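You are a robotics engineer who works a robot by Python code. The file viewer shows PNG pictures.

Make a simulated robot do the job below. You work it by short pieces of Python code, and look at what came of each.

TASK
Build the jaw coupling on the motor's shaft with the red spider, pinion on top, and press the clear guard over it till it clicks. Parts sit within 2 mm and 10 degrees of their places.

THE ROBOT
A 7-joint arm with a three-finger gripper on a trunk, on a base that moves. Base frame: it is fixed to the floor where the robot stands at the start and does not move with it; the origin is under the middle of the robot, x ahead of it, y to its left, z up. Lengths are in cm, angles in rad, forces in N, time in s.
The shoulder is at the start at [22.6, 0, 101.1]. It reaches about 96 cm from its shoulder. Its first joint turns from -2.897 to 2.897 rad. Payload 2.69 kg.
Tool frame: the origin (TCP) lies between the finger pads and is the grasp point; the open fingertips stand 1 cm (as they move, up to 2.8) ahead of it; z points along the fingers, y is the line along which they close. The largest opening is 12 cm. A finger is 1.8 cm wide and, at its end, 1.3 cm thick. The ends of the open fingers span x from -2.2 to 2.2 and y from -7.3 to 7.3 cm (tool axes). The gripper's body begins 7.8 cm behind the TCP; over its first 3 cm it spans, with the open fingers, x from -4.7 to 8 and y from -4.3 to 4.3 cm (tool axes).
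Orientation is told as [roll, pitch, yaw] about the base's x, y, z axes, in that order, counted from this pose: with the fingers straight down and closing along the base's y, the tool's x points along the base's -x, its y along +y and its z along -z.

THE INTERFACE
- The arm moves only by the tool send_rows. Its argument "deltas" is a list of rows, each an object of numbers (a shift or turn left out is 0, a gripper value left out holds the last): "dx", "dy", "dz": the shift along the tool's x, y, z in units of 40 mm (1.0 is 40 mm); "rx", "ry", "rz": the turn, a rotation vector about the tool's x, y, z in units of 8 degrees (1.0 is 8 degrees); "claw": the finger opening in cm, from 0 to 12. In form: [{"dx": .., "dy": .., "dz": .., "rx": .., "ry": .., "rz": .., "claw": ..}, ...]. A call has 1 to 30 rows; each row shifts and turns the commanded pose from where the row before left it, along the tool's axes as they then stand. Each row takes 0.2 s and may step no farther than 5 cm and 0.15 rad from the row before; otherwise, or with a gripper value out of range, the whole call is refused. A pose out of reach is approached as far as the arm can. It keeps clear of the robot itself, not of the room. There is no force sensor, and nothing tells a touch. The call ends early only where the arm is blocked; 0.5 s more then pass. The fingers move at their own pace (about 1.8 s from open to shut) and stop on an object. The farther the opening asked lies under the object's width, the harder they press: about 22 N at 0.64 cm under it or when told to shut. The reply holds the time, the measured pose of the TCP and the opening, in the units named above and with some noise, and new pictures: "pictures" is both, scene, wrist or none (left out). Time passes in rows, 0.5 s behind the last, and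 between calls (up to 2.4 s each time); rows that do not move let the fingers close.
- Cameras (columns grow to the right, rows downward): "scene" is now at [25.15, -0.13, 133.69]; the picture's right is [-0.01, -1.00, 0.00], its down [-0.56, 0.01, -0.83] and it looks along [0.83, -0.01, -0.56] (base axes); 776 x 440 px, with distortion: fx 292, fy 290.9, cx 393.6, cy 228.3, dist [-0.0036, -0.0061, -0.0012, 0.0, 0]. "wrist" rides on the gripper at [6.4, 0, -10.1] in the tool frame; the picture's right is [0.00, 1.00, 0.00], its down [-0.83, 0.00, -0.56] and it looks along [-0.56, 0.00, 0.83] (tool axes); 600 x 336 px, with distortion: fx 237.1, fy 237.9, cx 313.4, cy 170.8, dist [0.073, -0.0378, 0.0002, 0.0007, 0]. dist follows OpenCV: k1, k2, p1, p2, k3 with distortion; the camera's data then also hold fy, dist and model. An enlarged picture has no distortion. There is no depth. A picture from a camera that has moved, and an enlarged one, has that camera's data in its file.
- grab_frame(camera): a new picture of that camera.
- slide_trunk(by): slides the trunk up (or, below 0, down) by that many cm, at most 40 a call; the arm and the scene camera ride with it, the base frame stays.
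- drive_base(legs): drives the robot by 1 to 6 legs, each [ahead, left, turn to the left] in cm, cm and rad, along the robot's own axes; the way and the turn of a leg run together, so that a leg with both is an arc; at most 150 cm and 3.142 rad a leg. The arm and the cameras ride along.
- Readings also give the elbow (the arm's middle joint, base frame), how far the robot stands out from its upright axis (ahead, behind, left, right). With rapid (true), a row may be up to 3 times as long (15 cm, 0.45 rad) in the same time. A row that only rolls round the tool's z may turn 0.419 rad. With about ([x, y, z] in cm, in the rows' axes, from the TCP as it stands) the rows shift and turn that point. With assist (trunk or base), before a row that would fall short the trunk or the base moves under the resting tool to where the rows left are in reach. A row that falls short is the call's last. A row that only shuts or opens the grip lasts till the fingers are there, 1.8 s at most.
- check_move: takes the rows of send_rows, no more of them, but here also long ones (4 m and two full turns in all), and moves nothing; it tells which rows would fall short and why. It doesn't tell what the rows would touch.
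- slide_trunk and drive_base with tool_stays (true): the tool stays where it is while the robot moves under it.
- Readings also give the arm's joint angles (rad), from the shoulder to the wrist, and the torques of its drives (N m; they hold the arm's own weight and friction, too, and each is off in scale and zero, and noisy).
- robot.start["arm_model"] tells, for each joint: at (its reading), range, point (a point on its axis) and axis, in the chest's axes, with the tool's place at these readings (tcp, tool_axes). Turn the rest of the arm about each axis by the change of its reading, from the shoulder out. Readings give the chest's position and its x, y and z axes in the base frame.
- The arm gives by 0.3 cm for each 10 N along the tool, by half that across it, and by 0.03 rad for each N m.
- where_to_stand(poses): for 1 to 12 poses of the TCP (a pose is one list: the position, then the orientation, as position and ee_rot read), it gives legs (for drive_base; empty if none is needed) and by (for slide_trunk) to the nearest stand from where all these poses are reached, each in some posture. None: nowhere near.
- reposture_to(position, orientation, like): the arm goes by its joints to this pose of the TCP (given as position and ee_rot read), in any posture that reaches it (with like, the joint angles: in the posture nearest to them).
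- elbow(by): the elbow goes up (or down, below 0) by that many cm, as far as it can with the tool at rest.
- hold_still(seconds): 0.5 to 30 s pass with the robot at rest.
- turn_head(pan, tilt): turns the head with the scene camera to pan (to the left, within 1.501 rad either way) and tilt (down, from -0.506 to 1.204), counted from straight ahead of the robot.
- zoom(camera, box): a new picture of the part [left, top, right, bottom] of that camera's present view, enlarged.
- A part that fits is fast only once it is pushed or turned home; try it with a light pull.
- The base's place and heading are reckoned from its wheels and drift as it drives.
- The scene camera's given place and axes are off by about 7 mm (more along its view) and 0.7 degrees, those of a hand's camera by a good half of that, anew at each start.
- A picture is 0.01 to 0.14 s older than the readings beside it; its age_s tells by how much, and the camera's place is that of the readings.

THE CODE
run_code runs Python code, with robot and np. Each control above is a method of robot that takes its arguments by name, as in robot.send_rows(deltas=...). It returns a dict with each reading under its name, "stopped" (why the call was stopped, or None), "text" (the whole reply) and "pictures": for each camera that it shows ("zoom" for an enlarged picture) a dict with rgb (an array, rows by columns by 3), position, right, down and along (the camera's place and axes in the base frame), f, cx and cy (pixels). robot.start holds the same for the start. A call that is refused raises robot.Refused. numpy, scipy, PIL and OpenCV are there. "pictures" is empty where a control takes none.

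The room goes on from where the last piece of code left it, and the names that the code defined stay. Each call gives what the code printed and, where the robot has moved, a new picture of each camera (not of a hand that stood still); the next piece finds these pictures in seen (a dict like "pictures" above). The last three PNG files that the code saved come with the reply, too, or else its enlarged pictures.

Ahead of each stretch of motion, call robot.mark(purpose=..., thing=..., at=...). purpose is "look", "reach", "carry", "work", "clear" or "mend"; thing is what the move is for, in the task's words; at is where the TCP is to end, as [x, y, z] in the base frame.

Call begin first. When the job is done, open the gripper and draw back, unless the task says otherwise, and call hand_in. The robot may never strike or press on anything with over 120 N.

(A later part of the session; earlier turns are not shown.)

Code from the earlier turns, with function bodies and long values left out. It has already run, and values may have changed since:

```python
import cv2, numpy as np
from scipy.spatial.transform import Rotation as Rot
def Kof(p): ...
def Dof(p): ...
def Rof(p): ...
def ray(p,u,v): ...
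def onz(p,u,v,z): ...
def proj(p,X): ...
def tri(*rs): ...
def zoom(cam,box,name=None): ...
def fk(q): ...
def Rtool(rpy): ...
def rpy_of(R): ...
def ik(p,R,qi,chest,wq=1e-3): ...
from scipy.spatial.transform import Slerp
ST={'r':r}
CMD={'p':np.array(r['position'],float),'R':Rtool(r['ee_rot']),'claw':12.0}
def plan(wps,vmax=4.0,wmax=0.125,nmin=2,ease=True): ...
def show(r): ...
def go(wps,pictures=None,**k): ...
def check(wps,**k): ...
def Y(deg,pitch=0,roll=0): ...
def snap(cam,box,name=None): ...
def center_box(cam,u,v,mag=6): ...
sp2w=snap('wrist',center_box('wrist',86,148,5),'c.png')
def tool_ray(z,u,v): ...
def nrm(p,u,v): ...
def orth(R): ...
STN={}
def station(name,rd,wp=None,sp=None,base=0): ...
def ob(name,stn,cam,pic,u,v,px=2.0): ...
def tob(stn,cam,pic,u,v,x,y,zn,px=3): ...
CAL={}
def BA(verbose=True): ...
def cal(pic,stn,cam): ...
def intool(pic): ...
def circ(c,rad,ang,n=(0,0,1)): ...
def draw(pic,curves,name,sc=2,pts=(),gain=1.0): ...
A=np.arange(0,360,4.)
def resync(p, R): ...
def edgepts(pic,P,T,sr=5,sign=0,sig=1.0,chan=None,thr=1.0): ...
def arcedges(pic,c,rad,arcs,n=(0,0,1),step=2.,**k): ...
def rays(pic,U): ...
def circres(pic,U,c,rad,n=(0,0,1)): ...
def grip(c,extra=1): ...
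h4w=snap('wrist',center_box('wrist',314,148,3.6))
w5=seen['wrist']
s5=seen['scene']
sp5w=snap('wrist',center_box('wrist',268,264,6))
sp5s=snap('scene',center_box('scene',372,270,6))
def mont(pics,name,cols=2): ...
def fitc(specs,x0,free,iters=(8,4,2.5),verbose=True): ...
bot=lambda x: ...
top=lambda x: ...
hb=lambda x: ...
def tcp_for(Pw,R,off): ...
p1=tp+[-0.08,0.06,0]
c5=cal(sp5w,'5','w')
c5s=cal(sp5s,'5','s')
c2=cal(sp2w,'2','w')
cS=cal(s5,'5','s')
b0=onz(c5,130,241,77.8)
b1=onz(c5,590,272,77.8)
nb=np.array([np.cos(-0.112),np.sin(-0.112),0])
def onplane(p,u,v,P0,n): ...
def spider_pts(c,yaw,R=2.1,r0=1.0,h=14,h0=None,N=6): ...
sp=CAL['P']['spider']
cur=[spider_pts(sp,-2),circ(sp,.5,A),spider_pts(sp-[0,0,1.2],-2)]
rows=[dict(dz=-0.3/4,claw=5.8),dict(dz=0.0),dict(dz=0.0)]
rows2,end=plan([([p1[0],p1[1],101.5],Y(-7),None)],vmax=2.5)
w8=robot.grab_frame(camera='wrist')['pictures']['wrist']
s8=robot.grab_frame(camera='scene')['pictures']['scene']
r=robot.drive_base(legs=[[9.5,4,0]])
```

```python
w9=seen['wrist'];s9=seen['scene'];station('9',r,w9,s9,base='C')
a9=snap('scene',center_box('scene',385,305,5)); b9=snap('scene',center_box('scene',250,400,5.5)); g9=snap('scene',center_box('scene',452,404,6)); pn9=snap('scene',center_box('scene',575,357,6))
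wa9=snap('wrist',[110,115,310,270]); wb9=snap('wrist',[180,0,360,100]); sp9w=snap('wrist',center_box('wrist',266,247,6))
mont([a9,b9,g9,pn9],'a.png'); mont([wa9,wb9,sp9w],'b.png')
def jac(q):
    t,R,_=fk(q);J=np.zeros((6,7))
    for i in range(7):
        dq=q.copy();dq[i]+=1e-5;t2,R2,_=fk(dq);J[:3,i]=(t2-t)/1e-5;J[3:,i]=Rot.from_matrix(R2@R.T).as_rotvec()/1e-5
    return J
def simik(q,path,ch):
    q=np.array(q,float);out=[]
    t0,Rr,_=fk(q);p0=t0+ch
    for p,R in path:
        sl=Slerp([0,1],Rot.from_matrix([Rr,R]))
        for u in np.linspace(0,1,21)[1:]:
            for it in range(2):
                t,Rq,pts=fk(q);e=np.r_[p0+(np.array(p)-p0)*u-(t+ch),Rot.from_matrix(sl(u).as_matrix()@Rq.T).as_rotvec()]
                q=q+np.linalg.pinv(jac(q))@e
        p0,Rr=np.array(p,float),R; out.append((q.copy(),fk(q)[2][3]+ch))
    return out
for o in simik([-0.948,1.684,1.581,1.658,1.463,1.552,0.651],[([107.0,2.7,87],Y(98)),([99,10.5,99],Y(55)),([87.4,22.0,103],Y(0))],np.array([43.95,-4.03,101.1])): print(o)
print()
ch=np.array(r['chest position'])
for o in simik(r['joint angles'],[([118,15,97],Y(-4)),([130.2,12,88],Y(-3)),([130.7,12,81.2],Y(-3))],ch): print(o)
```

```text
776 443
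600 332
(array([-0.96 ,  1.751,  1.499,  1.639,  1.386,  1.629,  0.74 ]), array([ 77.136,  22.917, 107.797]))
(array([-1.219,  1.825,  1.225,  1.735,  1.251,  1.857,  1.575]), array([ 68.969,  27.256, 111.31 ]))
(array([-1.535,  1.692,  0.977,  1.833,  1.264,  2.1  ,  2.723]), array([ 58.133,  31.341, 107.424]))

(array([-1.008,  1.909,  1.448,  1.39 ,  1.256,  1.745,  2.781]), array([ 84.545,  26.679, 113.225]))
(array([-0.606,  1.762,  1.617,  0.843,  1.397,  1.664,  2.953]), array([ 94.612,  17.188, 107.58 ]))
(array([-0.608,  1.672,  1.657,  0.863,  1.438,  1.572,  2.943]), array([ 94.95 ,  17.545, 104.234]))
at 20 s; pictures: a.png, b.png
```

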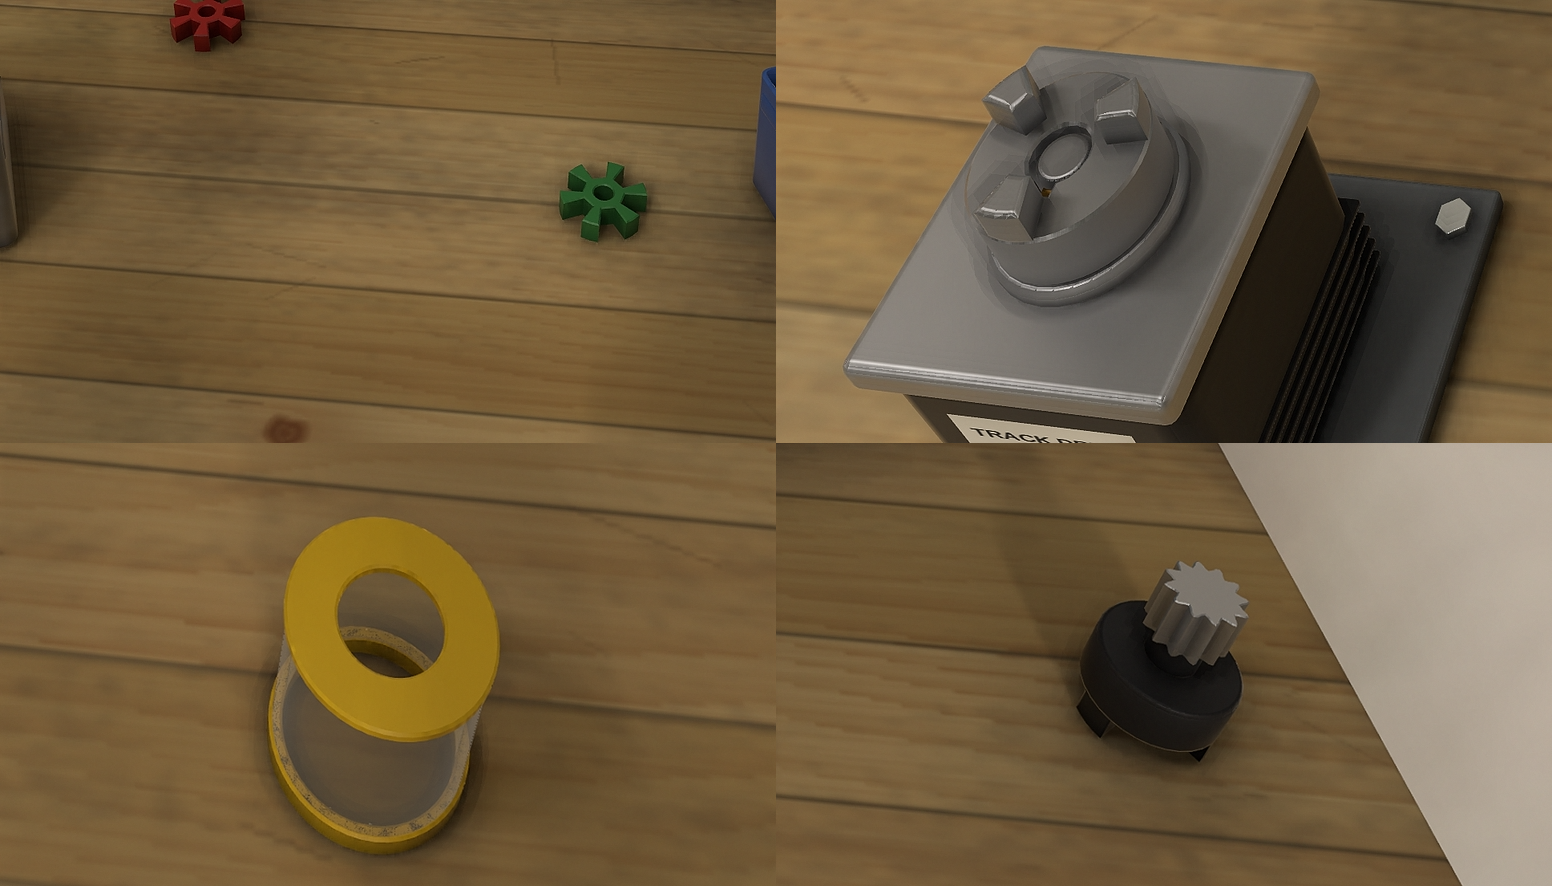

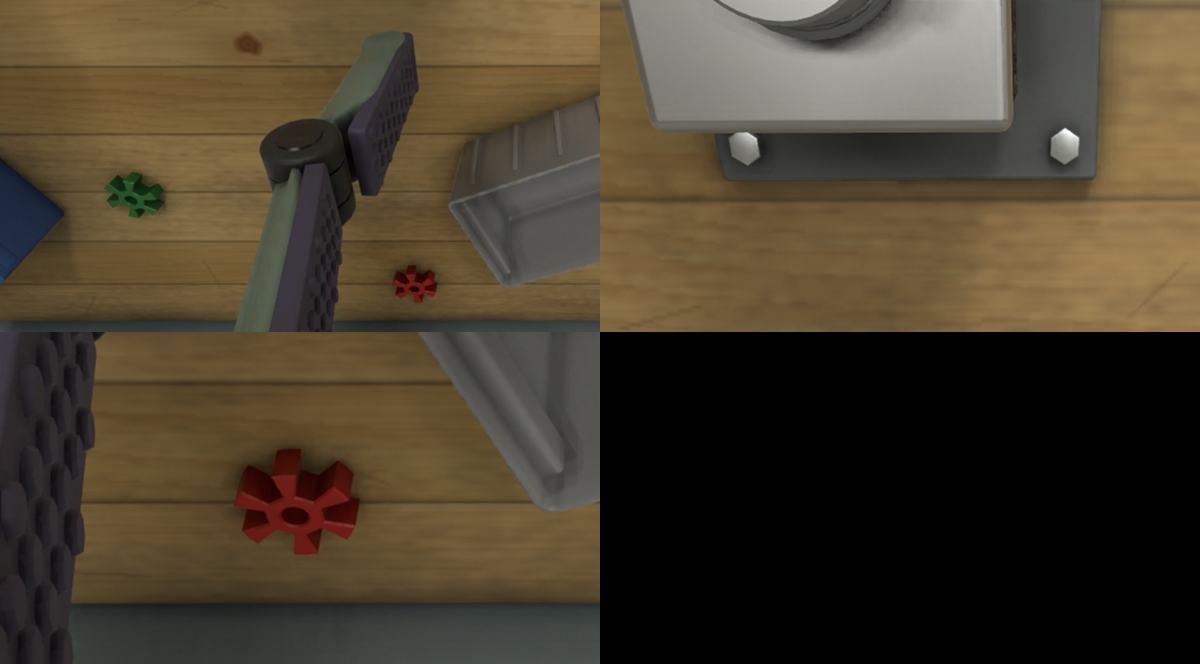

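```python
for k in STN:
    if STN[k]['base']=='B': STN[k]['base']='B0'
STN['9']['base']='B'
ob('spider','9','s',a9,207,11);ob('green','9','s',a9,604,192);ob('knot','9','s',a9,286,432,3)
ob('boltBR','9','s',b9,1452-776,215);ob('shaft','9','s',b9,1064-776,156,4)
ob('guardtop','9','s',g9,391,622-443,3);ob('pintop','9','s',pn9,1207-776,594-443,3)
ob('knot','9','w',wa9,248,44);ob('green','9','w',wa9,130,198);ob('spider','9','w',sp9w,295,515-332);ob('boltBR','9','w',wb9,144,148)
BA()
sp=CAL['P']['spider']; resync(*CAL['C']['9','t'])
r=go([([118,15,97],Y(-4),None),([sp[0]-0.8,sp[1],87],Y(-3),None)])
```

```text
M [ 0.304 -0.045 -0.136] [-1.107 -1.205 -2.875] sd [0.045 0.04  0.078] [2.281 2.221 1.972]
E [ 0.517  0.064 -0.277] [ 7.233 -4.108  1.832] sd [0.247 0.19  0.134] [2.606 3.215 2.959]
{'A': array([-0.225, -0.182, -0.004]), 'B0': array([ 0.038, -0.07 , -0.002]), 'B': array([0., 0., 0.])} {'t12': np.float64(1.0028972942702956), 't7': np.float64(2.473046033838829)}
0 [ 0.003 -0.002  0.006] [-0.156 -0.696  0.014]
1 [-0.001  0.015 -0.011] [0.171 0.735 0.703]
2 [-0.001 -0.021 -0.013] [-0.363  0.349 -0.552]
3 [-0.002  0.004  0.002] [ 0.004  0.002 -0.   ]
5 [ 0.    -0.011 -0.001] [-0.293  0.467 -0.557]
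6 [-0.  0. -0.] [ 0.  0. -0.]
8 [-0.  0. -0.] [ 0. -0. -0.]
9 [0.002 0.021 0.017] [ 0.068 -0.88   0.641]
boltBR [92.586 15.517 79.154]
boltFL [82.334 28.361 79.17 ]
boltFR [81.013 16.797 79.15 ]
bore [107.501   2.15   80.132]
green [116.424  -9.668  78.986]
guardtop [ 89.968 -10.289  84.828]
jawA [107.825   0.555  81.239]
jawB [108.735   3.383  81.164]
jawC [105.845   2.744  81.24 ]
keybotL [86.562 22.301 90.816]
keybotR [86.537 21.805 90.789]
keytop [86.539 21.889 92.59 ]
knot [104.027   5.392  77.771]
knotA [ 85.249 -26.036  77.803]
pintop [ 99.169 -36.812  84.51 ]
shaft [87.398 21.897 92.894]
spider [130.675  11.812  79.031]
t 23.3 pos [129.89, 11.8, 86.95] rot [-0.003, 0.008, -0.051] open 5.75 stopped None
  cmd [129.875  11.812  87.   ] [ 0.     0.    -0.052] q [-0.618, 1.747, 1.616, 0.874, 1.401, 1.656, 2.932] elbow [94.67, 17.75, 107.06] chest [53.54, -0.03, 100.91]
  tau [-1.25, 24.02, -6.22, -0.99, 0.03, -0.14, -0.09]
at 23 s; pictures: scene, wrist
```

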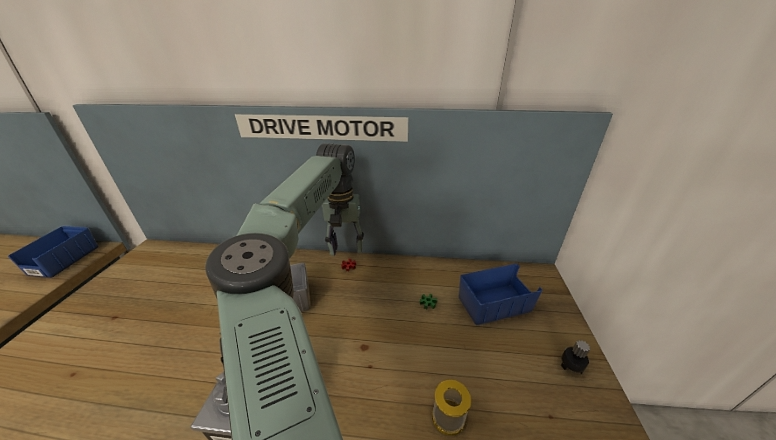

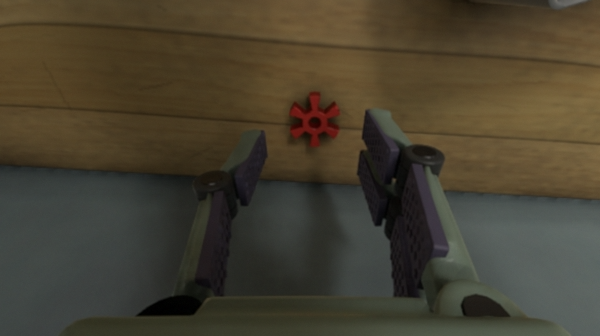

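```python
w10=seen['wrist'];s10=seen['scene'];station('10',r,w10,s10,base='B')
sp10w=snap('wrist',center_box('wrist',315,120,5)); sp10s=snap('scene',center_box('scene',347,245,6),'b.png')
BA(False)
c10=cal(sp10w,'10','w')
draw(c10,[spider_pts(sp,-3,h=12.5),circ(sp,.5,A),spider_pts(sp-[0,0,1.2],-3,h=12.5)],'a.png',gain=1.6)
```

```text
at 23 s; pictures: b.png, a.png
```

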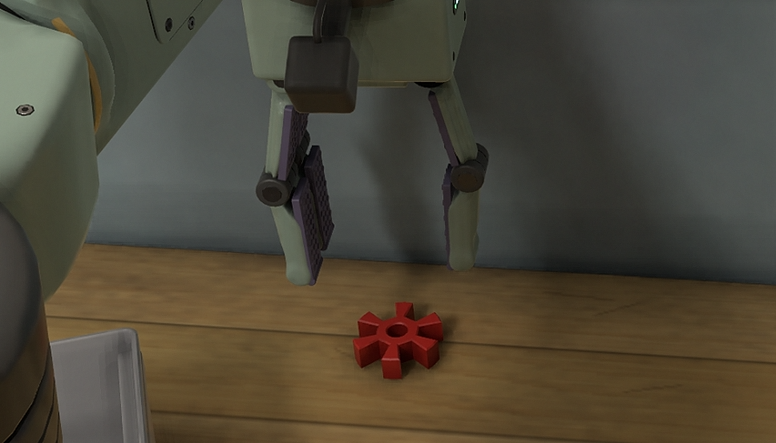

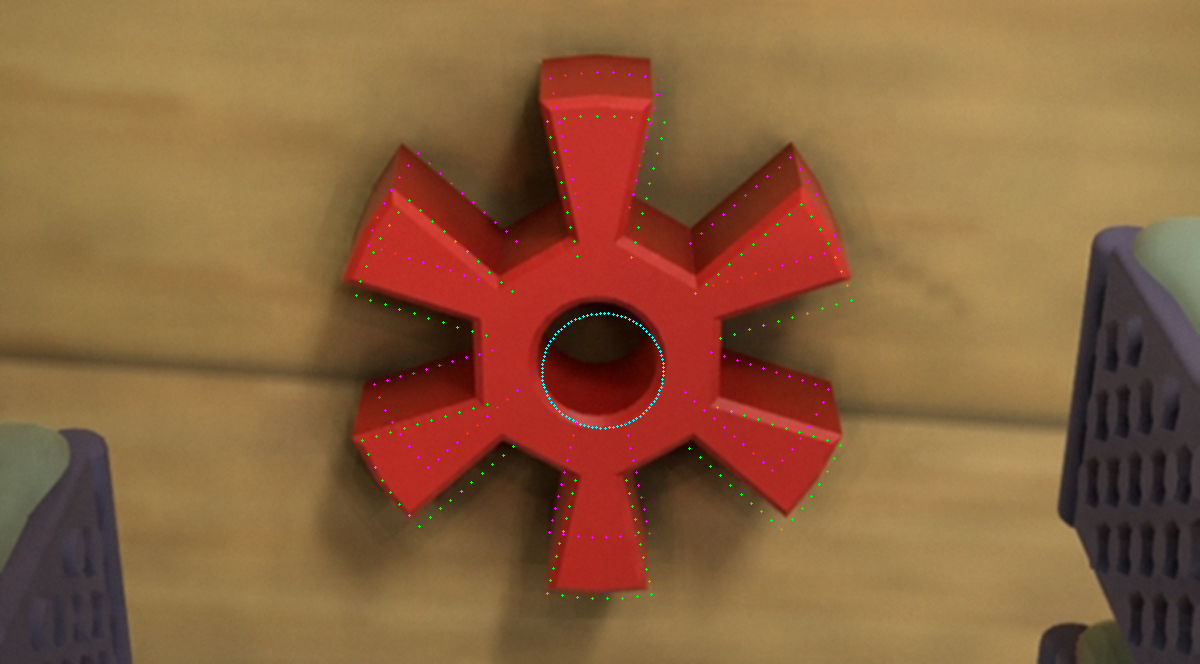

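```python
ob('spider','10','w',sp10w,298.5,178.5);ob('spider','10','s',sp10s,397,330.5)
BA()
c10=cal(sp10w,'10','w'); sp=CAL['P']['spider']
cor=np.array([(540,100),(652,98),(805,187),(852,277),(842,438),(787,517),(648,590),(550,590),(409,516),(352,437),(343,279),(392,189)])/2-.25
X=np.array([onz(c10,*u,sp[2]-0.05) for u in cor]); cc=X.mean(0); d=X-cc
ang=np.degrees(np.arctan2(d[:,1],d[:,0])); print(cc,np.linalg.norm(d,axis=1),ang, ((ang+30)%60-30).mean(), np.abs((ang+33)%60-30).mean())
print('bottom',[onz(c10,*(np.array(u)/2-.25),77.8)-cc for u in [(542,60),(650,59),(792,142),(402,144)]])
print(CAL['C']['10','t'][0],rpy_of(CAL['C']['10','t'][1]))
print('tip',[ (lambda o,d,y:o+d*(y-o[1])/d[1])(*ray(intool(h4w),*uv),y) for uv,y in [((342/2,207/2),-2.165),((868/2,58/2),2.165)]])
print('board',onz(cal(w10,'10','w'),313,181,77.8))
```

```text
M [ 0.297 -0.038 -0.131] [-1.036 -1.151 -2.449] sd [0.043 0.037 0.077] [2.253 2.2   1.787]
E [ 0.49   0.064 -0.286] [ 7.206 -3.514  2.017] sd [0.24 0.19 0.13] [2.568 2.983 2.941]
{'A': array([-0.228, -0.16 , -0.004]), 'B0': array([ 0.017, -0.068, -0.001]), 'B': array([0., 0., 0.])} {'t12': np.float64(1.0027216689457052), 't7': np.float64(2.469090934643949)}
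0 [ 0.003 -0.002  0.006] [-0.139 -0.682  0.059]
1 [-0.003  0.018 -0.012] [0.296 0.843 0.861]
2 [-0.01  -0.023 -0.021] [-0.375  0.585 -0.184]
3 [-0.008  0.003  0.003] [ 0.003  0.01  -0.001]
5 [ 0.001 -0.016  0.001] [-0.513  0.404 -0.899]
6 [-0. -0. -0.] [0. 0. 0.]
8 [0. 0. 0.] [-0. -0.  0.]
9 [-0.001  0.013  0.015] [-0.089 -0.704  0.286]
10 [0.022 0.011 0.009] [ 0.098 -0.198  0.008]
boltBR [92.575 15.515 79.159]
boltFL [82.311 28.354 79.174]
boltFR [80.991 16.79  79.154]
bore [107.475   2.157  80.145]
green [116.385  -9.669  79.008]
guardtop [ 89.944 -10.286  84.844]
jawA [107.798   0.564  81.252]
jawB [108.706   3.387  81.18 ]
jawC [105.819   2.749  81.252]
keybotL [86.537 22.295 90.825]
keybotR [86.512 21.8   90.799]
keytop [86.525 21.895 92.582]
knot [104.      5.39   77.787]
knotA [ 85.233 -26.033  77.817]
pintop [ 99.126 -36.794  84.547]
shaft [87.39  21.908 92.882]
spider [130.571  11.796  79.083]
[130.598  11.792  79.033] [2.161 2.169 2.17  2.16  2.161 2.157 2.17  2.164 2.144 2.168 2.162 2.155] [-170.48   166.51   128.888  106.439   68.746   46.219    9.31   -13.394  -51.082  -73.91  -110.849 -133.593] -2.266329759147171 11.355156099082874
bottom [array([-2.101, -0.367, -1.233]), array([-2.072,  0.514, -1.233]), array([-1.342,  1.673, -1.233]), array([-1.464, -1.568, -1.233])]
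[129.862  11.752  86.958] [-0.003  0.008 -0.051]
tip [array([ 0.739, -2.165,  3.007]), array([2.07 , 2.165, 2.992])]
board [137.239  11.35   77.8  ]
at 23 s; pictures: none, as the robot has not moved
```

```python
resync(*CAL['C']['10','t'])
R=Y(-2.3)
r=go([([130.6,11.79,83.5],R,None),([130.6,11.79,81.25],R,None)],vmax=1.6)
w11=robot.grab_frame(camera='wrist')['pictures']['wrist'];s11=robot.grab_frame(camera='scene')['pictures']['scene'];station('11',r,w11,s11,base='B')
sp11w=snap('wrist',center_box('wrist',314,148,3.6)); sp11s=snap('scene',center_box('scene',347,250,6),'b.png')
it=intool(sp11w); tp,tR=STN['11']['p'],STN['11']['R']; ct=tR.T@(np.array([130.6,11.79,79.05])-tp); print(ct)
draw(it,[spider_pts(ct,0,R=2.16,h=11.4),circ(ct,.5,A)],'a.png',gain=1.6)
```

```text
t 25.0 pos [130.72, 11.83, 81.26] rot [-0.005, -0.001, -0.043] open 5.75 stopped None
  cmd [130.6   11.79  81.25] [ 0.    0.   -0.04] q [-0.611, 1.67, 1.651, 0.873, 1.442, 1.571, 2.925] elbow [95.19, 17.5, 104.27] chest [53.55, -0.04, 100.91]
  tau [-1.07, 24.22, -6.48, -0.8, 0.05, -0.16, -0.07]
[0.105 0.01  2.285]
at 25 s; pictures: scene, wrist, b.png, a.png
```

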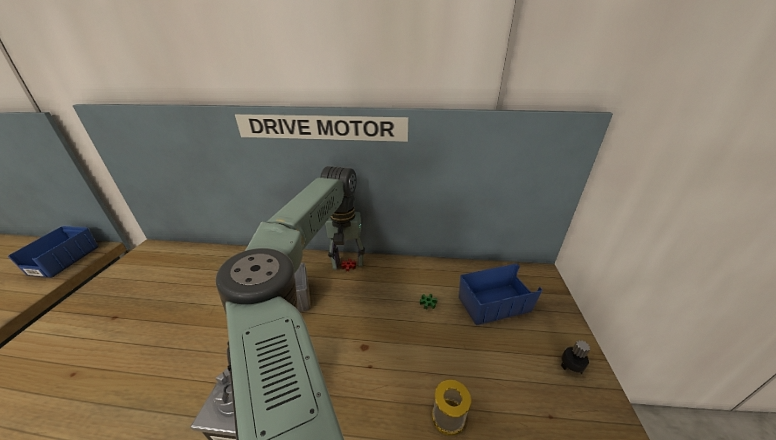

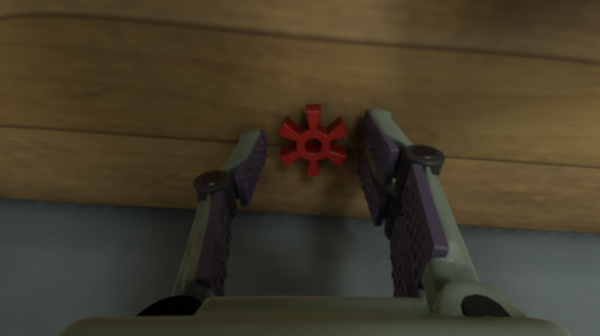

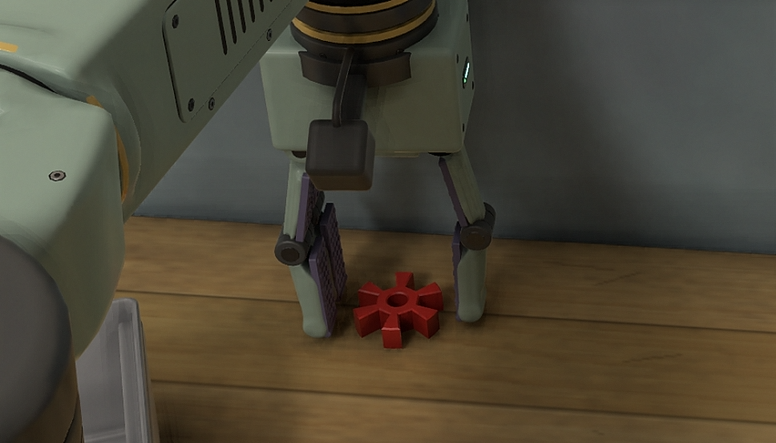

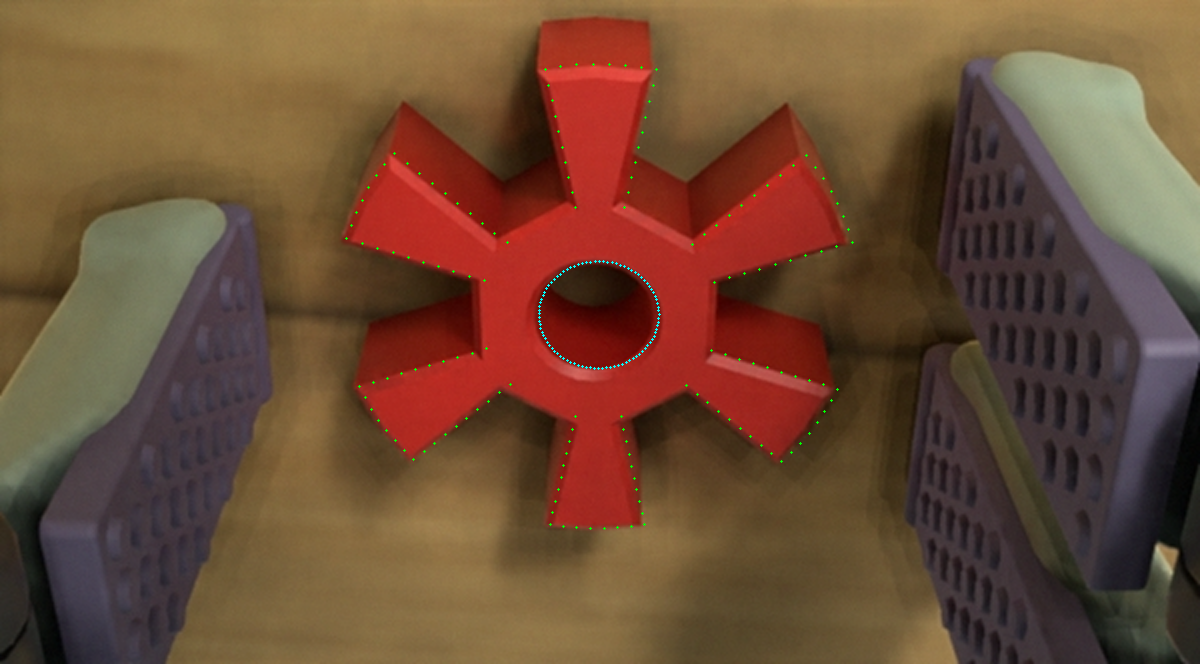

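```python
rows=[dict(dx=0.1/4,dz=0.1/4,claw=3.2),dict(dx=0.0),dict(dx=0.0)]
r=robot.send_rows(deltas=rows); CMD['p']=CMD['p']+CMD['R']@np.array([.1,0,.1]); CMD['claw']=3.2; ST['r']=r; show(r)
sp12w=snap('wrist',center_box('wrist',314,148,3.6)); sp12s=snap('scene',center_box('scene',347,250,6),'b.png')
draw(intool(sp12w),[spider_pts([0,0,2.17],0,R=2.16,h=11.4),circ([0,0,2.17],.5,A)],'a.png',gain=1.6)
```

```text
t 25.6 pos [130.55, 11.86, 81.25] rot [-0.005, -0.004, -0.041] open 4.12 stopped None
  cmd [130.5    11.794  81.15 ] [ 0.    0.   -0.04] q [-0.616, 1.67, 1.651, 0.881, 1.442, 1.569, 2.92] elbow [94.79, 17.81, 104.43] chest [53.55, -0.04, 100.9]
  tau [-0.56, 23.77, -6.37, -1.24, -0.01, -0.04, 0.01]
at 26 s; pictures: scene, wrist, b.png, a.png
```

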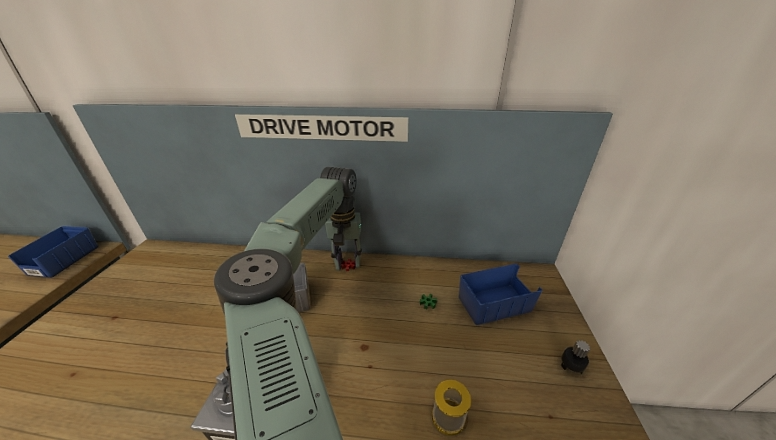

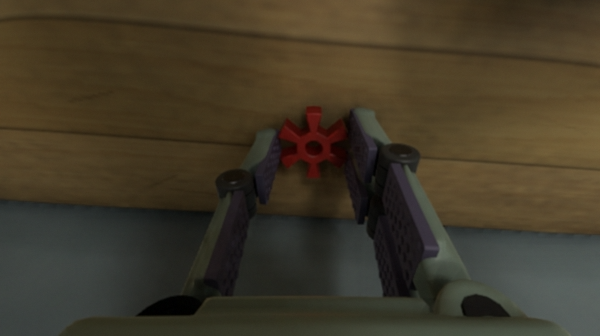

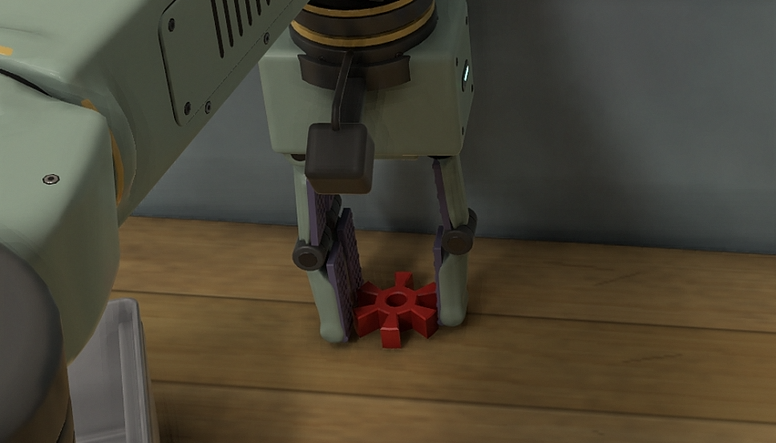

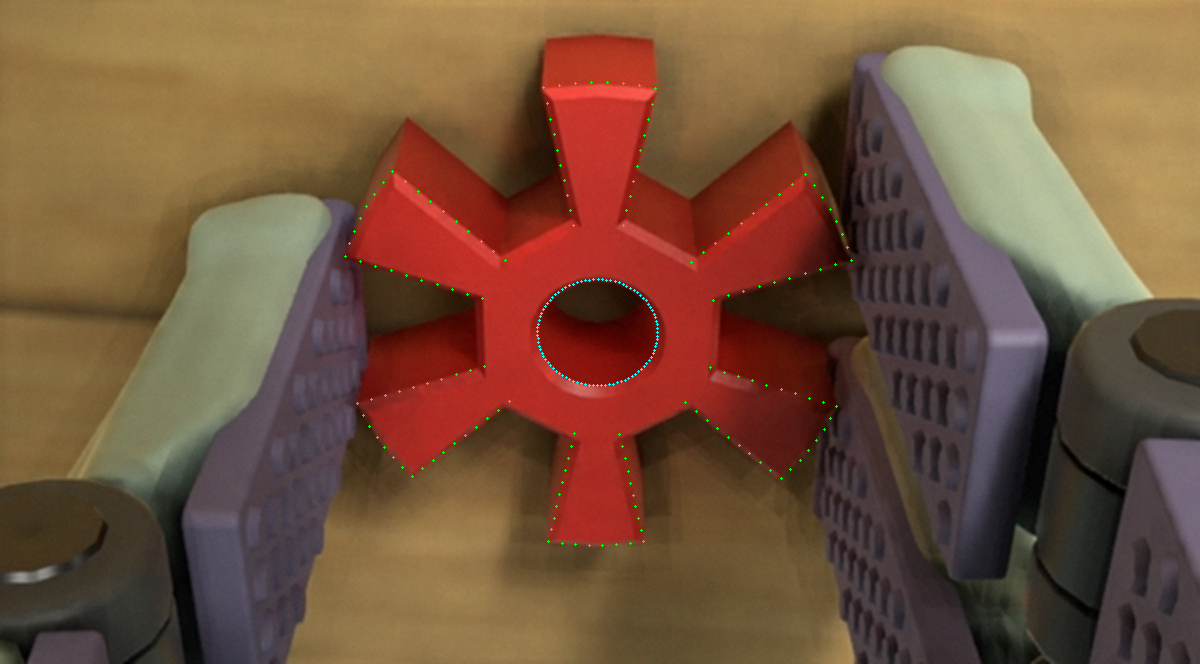

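```python
AXIS=np.array([87.43,21.95])
wps=[([129.6,12.0,86.5],Y(0),None),([112,16.5,99],Y(12),None),([*AXIS,101],Y(23),None)]
check(wps)
robot.mark(purpose='carry',thing='red spider',at=[*AXIS,97.1])
r=go(wps)
w13=robot.grab_frame(camera='wrist')['pictures']['wrist'];s13=robot.grab_frame(camera='scene')['pictures']['scene'];station('13',r,w13,s13,base='B')
m13w=snap('wrist',center_box('wrist',314,128,2.8),'a.png'); m13s=snap('scene',center_box('scene',225,380,5),'b.png'); p13w=snap('wrist',[190,0,440,140],'c.png')
```

```text
16 every row is in reach
t 29.3 pos [87.35, 21.95, 100.76] rot [-0.002, -0.003, 0.402] open 4.12 stopped None
  cmd [ 87.43  21.95 101.  ] [0.    0.    0.401] q [-1.934, 1.88, 1.018, 2.164, 0.99, 1.813, 2.346] elbow [54.39, 32.38, 113.41] chest [53.55, -0.05, 100.87]
  tau [-0.72, 11.37, -6.11, -4.7, -0.08, 0.0, -0.02]
at 29 s; pictures: scene, wrist, a.png, b.png, c.png
```

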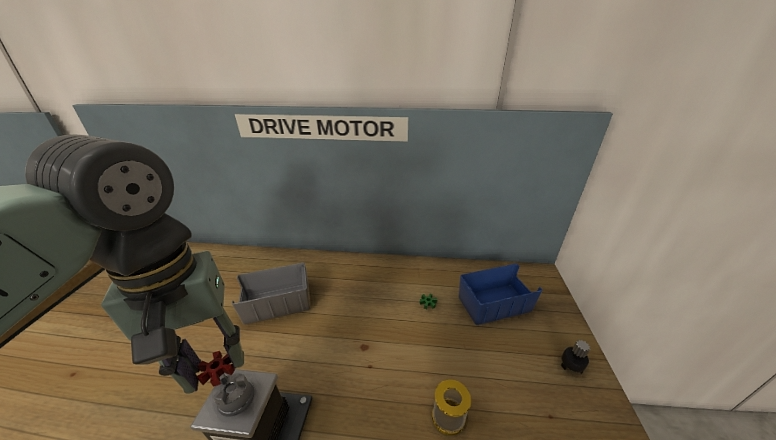

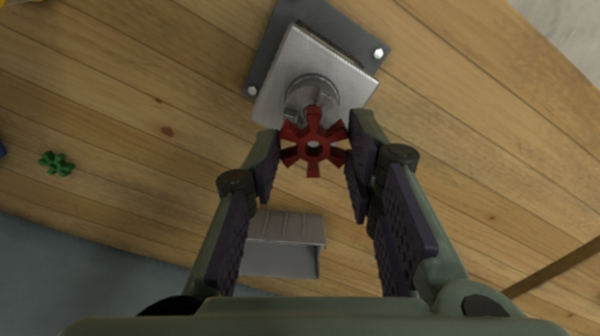

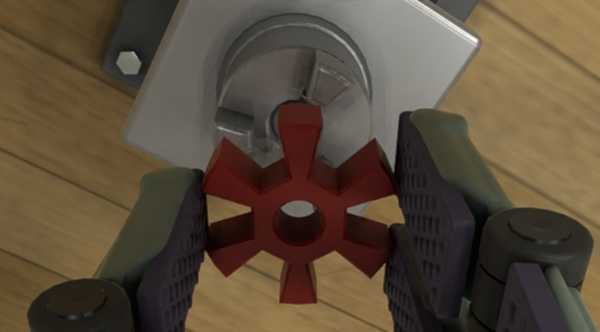

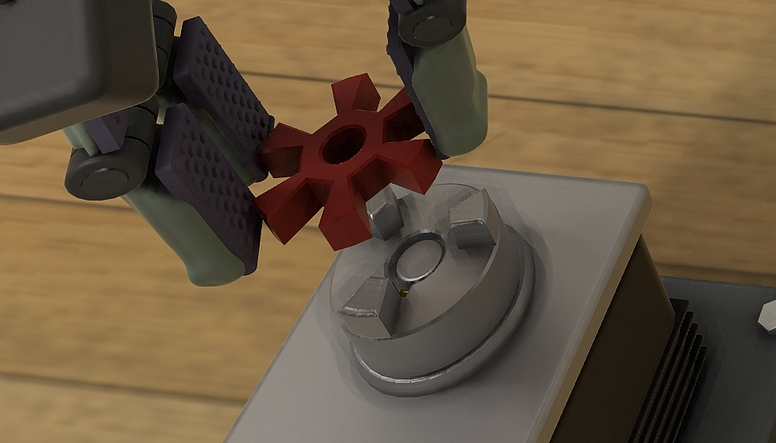

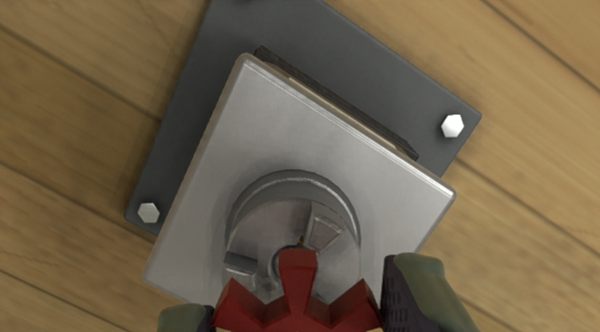

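```python
ob('boltFL','13','w',p13w,452,125);ob('boltBR','13','w',p13w,148,213)
q13w=snap('wrist',center_box('wrist',313,100,5))
BA(False); P=CAL['P']
tp,tR=CAL['C']['13','t']; print(tp,rpy_of(tR),CAL['S']['13'])
def jaw_pts(c,yaw,R=2.15,r0=1.17,h=15,N=3):
    out=[]
    for k in range(N):
        a=yaw+360/N*k
        p=lambda r,t:np.array(c)+[r*np.cos(np.radians(t)),r*np.sin(np.radians(t)),0]
        out+=list(np.linspace(p(r0,a-h),p(R,a-h),8))+[p(R,t) for t in np.linspace(a-h,a+h,8)]+list(np.linspace(p(R,a+h),p(r0,a+h),8))+list(np.linspace(p(r0,a+h),p(r0,a-h),4))
    return np.array(out)
cw=cal(q13w,'13','w');cs=cal(m13s,'13','s')
xb,E=fitc([(cw,bot,[(140,270)],dict(sign=1))],dict(x=87.43,y=21.95,z=90.228,r=2.424),['x','y'],iters=(5,3,2))
xbs,E=fitc([(cs,bot,[(180,300)],dict(sign=1))],dict(x=87.43,y=21.95,z=90.228,r=2.424),['x','y'],iters=(5,3,2))
for pic,x,nm in [(cw,xb,'a.png'),(cs,xbs,'b.png')]:
    c=[x['x'],x['y']]
    st=(tp+(tR@(spider_pts([0,0,2.2],0,R=2.16,h=11.4)).T).T)
    draw(pic,[circ([*c,90.228],2.424,A),circ([*c,93.13],2.11,A),jaw_pts([*c,94.12],173),circ([*c,93.13],.81,A),st],nm,gain=1.3)
```

```text
[ 87.382  22.026 100.814] [-0.001 -0.004  0.402] [-0.008  0.021  0.001  0.001  0.    -0.   ]
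{'x': 87.465, 'y': 21.887, 'z': 90.228, 'r': 2.424} rms 0.0037 [66]
{'x': 87.432, 'y': 21.888, 'z': 90.228, 'r': 2.424} rms 0.02 [44]
at 29 s; pictures: a.png, b.png
```

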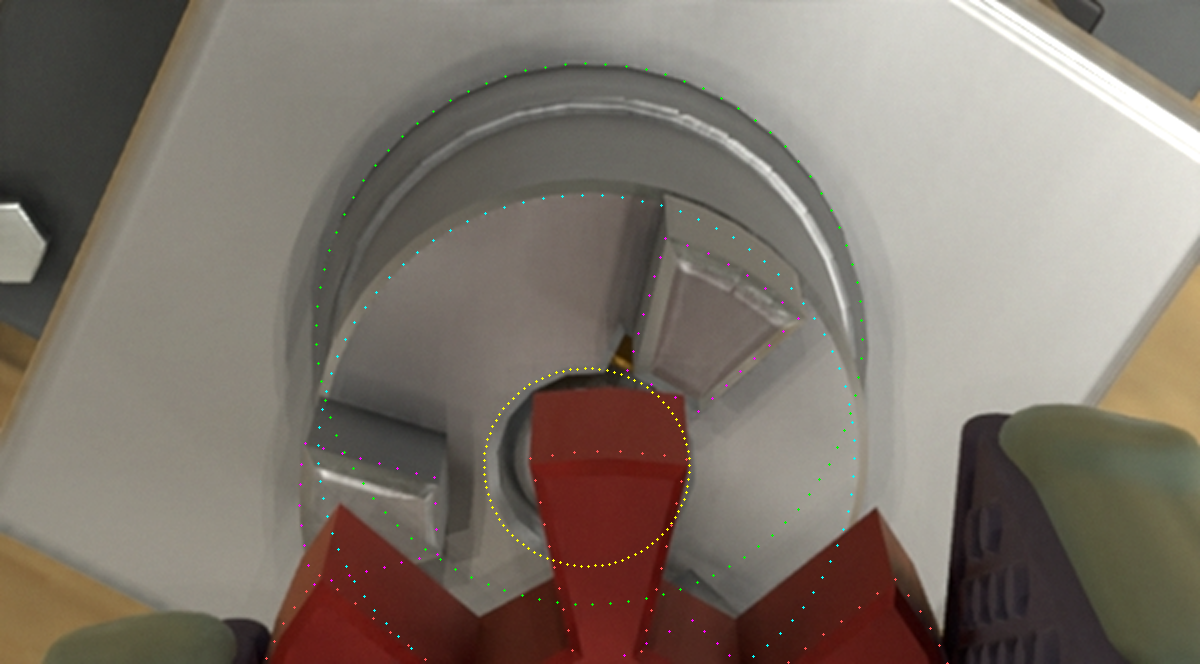

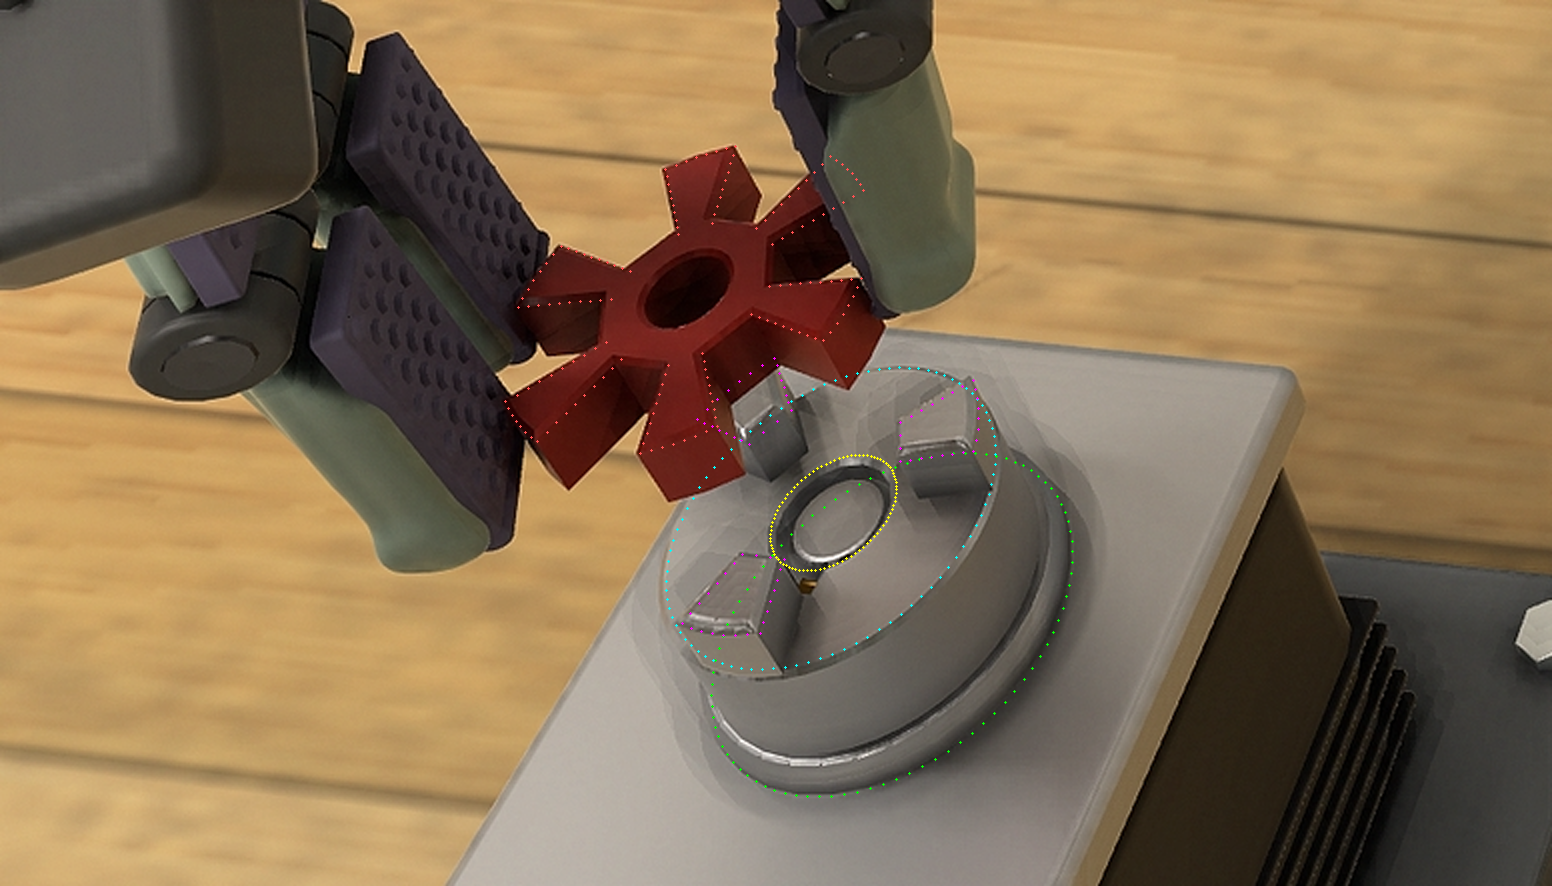

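```python
AXIS=np.array([87.455,21.895]); resync(tp,tR); R=Y(23)
r=go([([*AXIS,98.05],R,None)],vmax=1.0)
def stn(name):
    w=robot.grab_frame(camera='wrist')['pictures']['wrist'];s=robot.grab_frame(camera='scene')['pictures']['scene'];station(name,ST['r'],w,s,base='B'); BA(False); return CAL['C'][name,'t']
tp,tR=stn('14')
q14w=snap('wrist',center_box('wrist',313,130,3.2)); m14s=snap('scene',center_box('scene',228,385,6))
cw=cal(q14w,'14','w');cs=cal(m14s,'14','s'); print(tp,rpy_of(tR))
xb,E=fitc([(cw,bot,[(140,270)],dict(sign=1))],dict(x=87.45,y=21.9,z=90.228,r=2.424),['x','y'],iters=(5,3,2))
xbs,E=fitc([(cs,bot,[(170,250)],dict(sign=1))],dict(x=87.43,y=21.9,z=90.228,r=2.424),['x','y'],iters=(5,3,2))
st=(tp+(tR@(spider_pts([0,0.005,2.2],0,R=2.16,h=11.4)).T).T); print('spider bottom centre',tp+tR@[0,0.005,3.48])
for pic,x,nm in [(cw,xb,'a.png'),(cs,xbs,'b.png')]:
    c=[x['x'],x['y']]
    draw(pic,[circ([*c,90.228],2.424,A),circ([*c,93.13],2.11,A),jaw_pts([*c,94.12],173),st],nm,gain=1.3)
```

```text
t 30.5 pos [87.47, 21.93, 97.97] rot [-0.004, -0.003, 0.4] open 4.12 stopped None
  cmd [87.455 21.895 98.05 ] [0.    0.    0.401] q [-1.936, 1.841, 1.063, 2.218, 1.038, 1.78, 2.328] elbow [54.14, 33.09, 112.18] chest [53.55, -0.03, 100.87]
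  tau [-1.0, 10.87, -6.71, -4.38, -0.03, -0.12, -0.02]
[87.422 21.873 98.036] [-0.002 -0.003  0.401]
{'x': 87.503, 'y': 21.941, 'z': 90.228, 'r': 2.424} rms 0.0032 [65]
{'x': 87.44, 'y': 21.788, 'z': 90.228, 'r': 2.424} rms 0.0137 [25]
spider bottom centre [87.435 21.875 94.556]
at 31 s; pictures: scene, wrist, a.png, b.png
```

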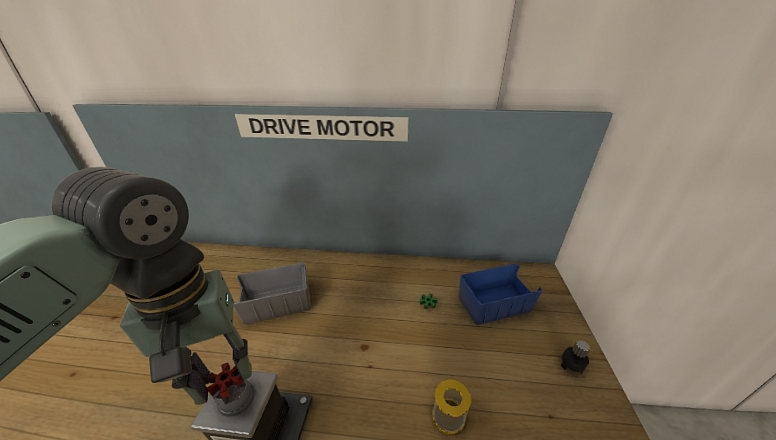

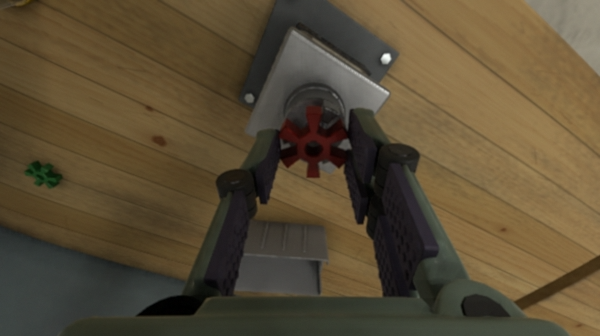

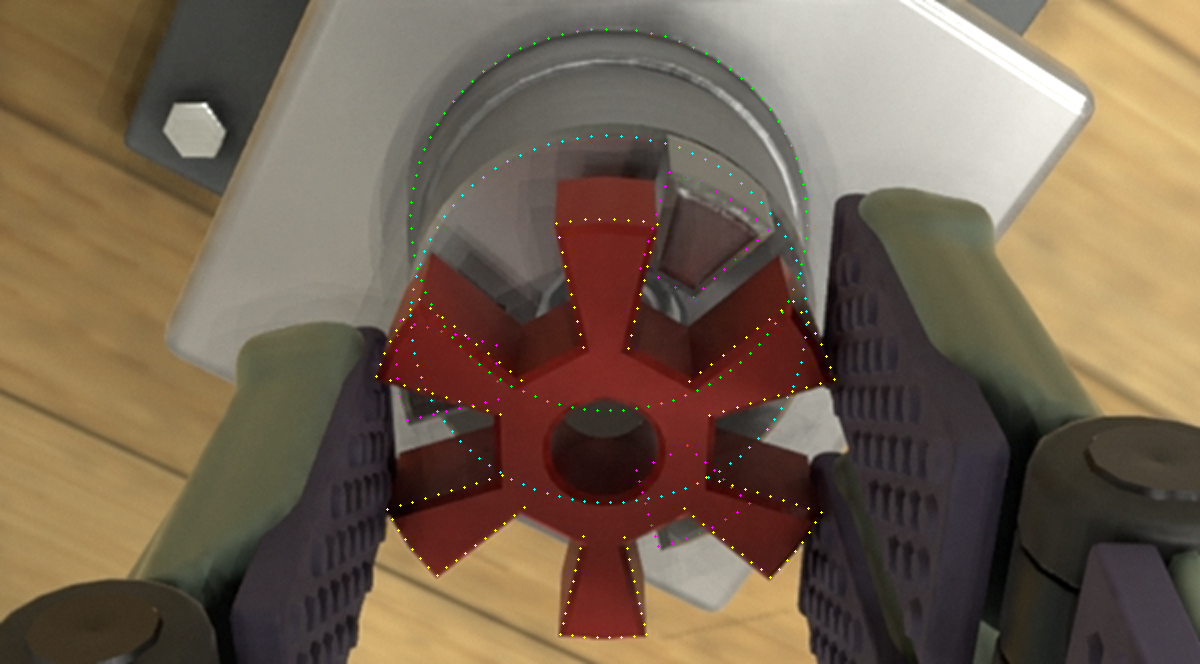

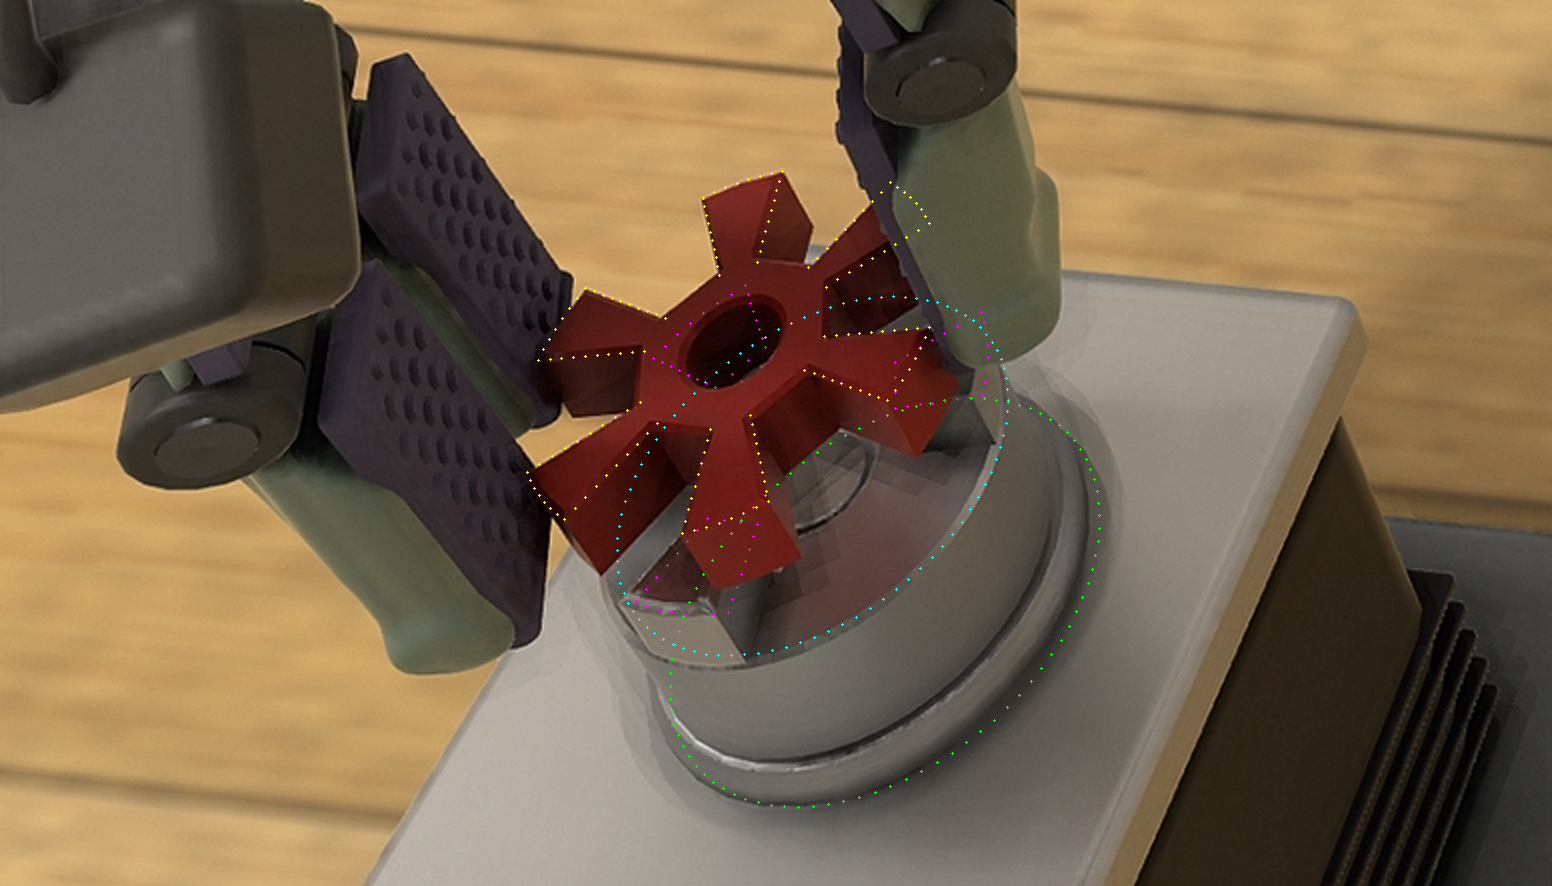

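```python
resync(tp,tR); p1=tp+[0.045,0.05,0]
r=go([([p1[0],p1[1],97.8],R,None),([p1[0],p1[1],97.08],R,None)],vmax=0.3,ease=False)
q15w=snap('wrist',center_box('wrist',313,130,3.2),'a.png'); m15s=snap('scene',center_box('scene',228,385,6),'b.png')
```

```text
t 31.5 pos [87.6, 21.84, 97.17] rot [-0.005, -0.003, 0.401] open 4.12 stopped None
  cmd [87.467 21.923 97.08 ] [0.    0.    0.401] q [-1.936, 1.829, 1.08, 2.232, 1.058, 1.768, 2.325] elbow [54.21, 33.61, 111.64] chest [53.54, -0.05, 100.88]
  tau [-1.36, 10.19, -5.38, -2.93, 0.21, -0.12, -0.06]
at 32 s; pictures: scene, wrist, a.png, b.png
```

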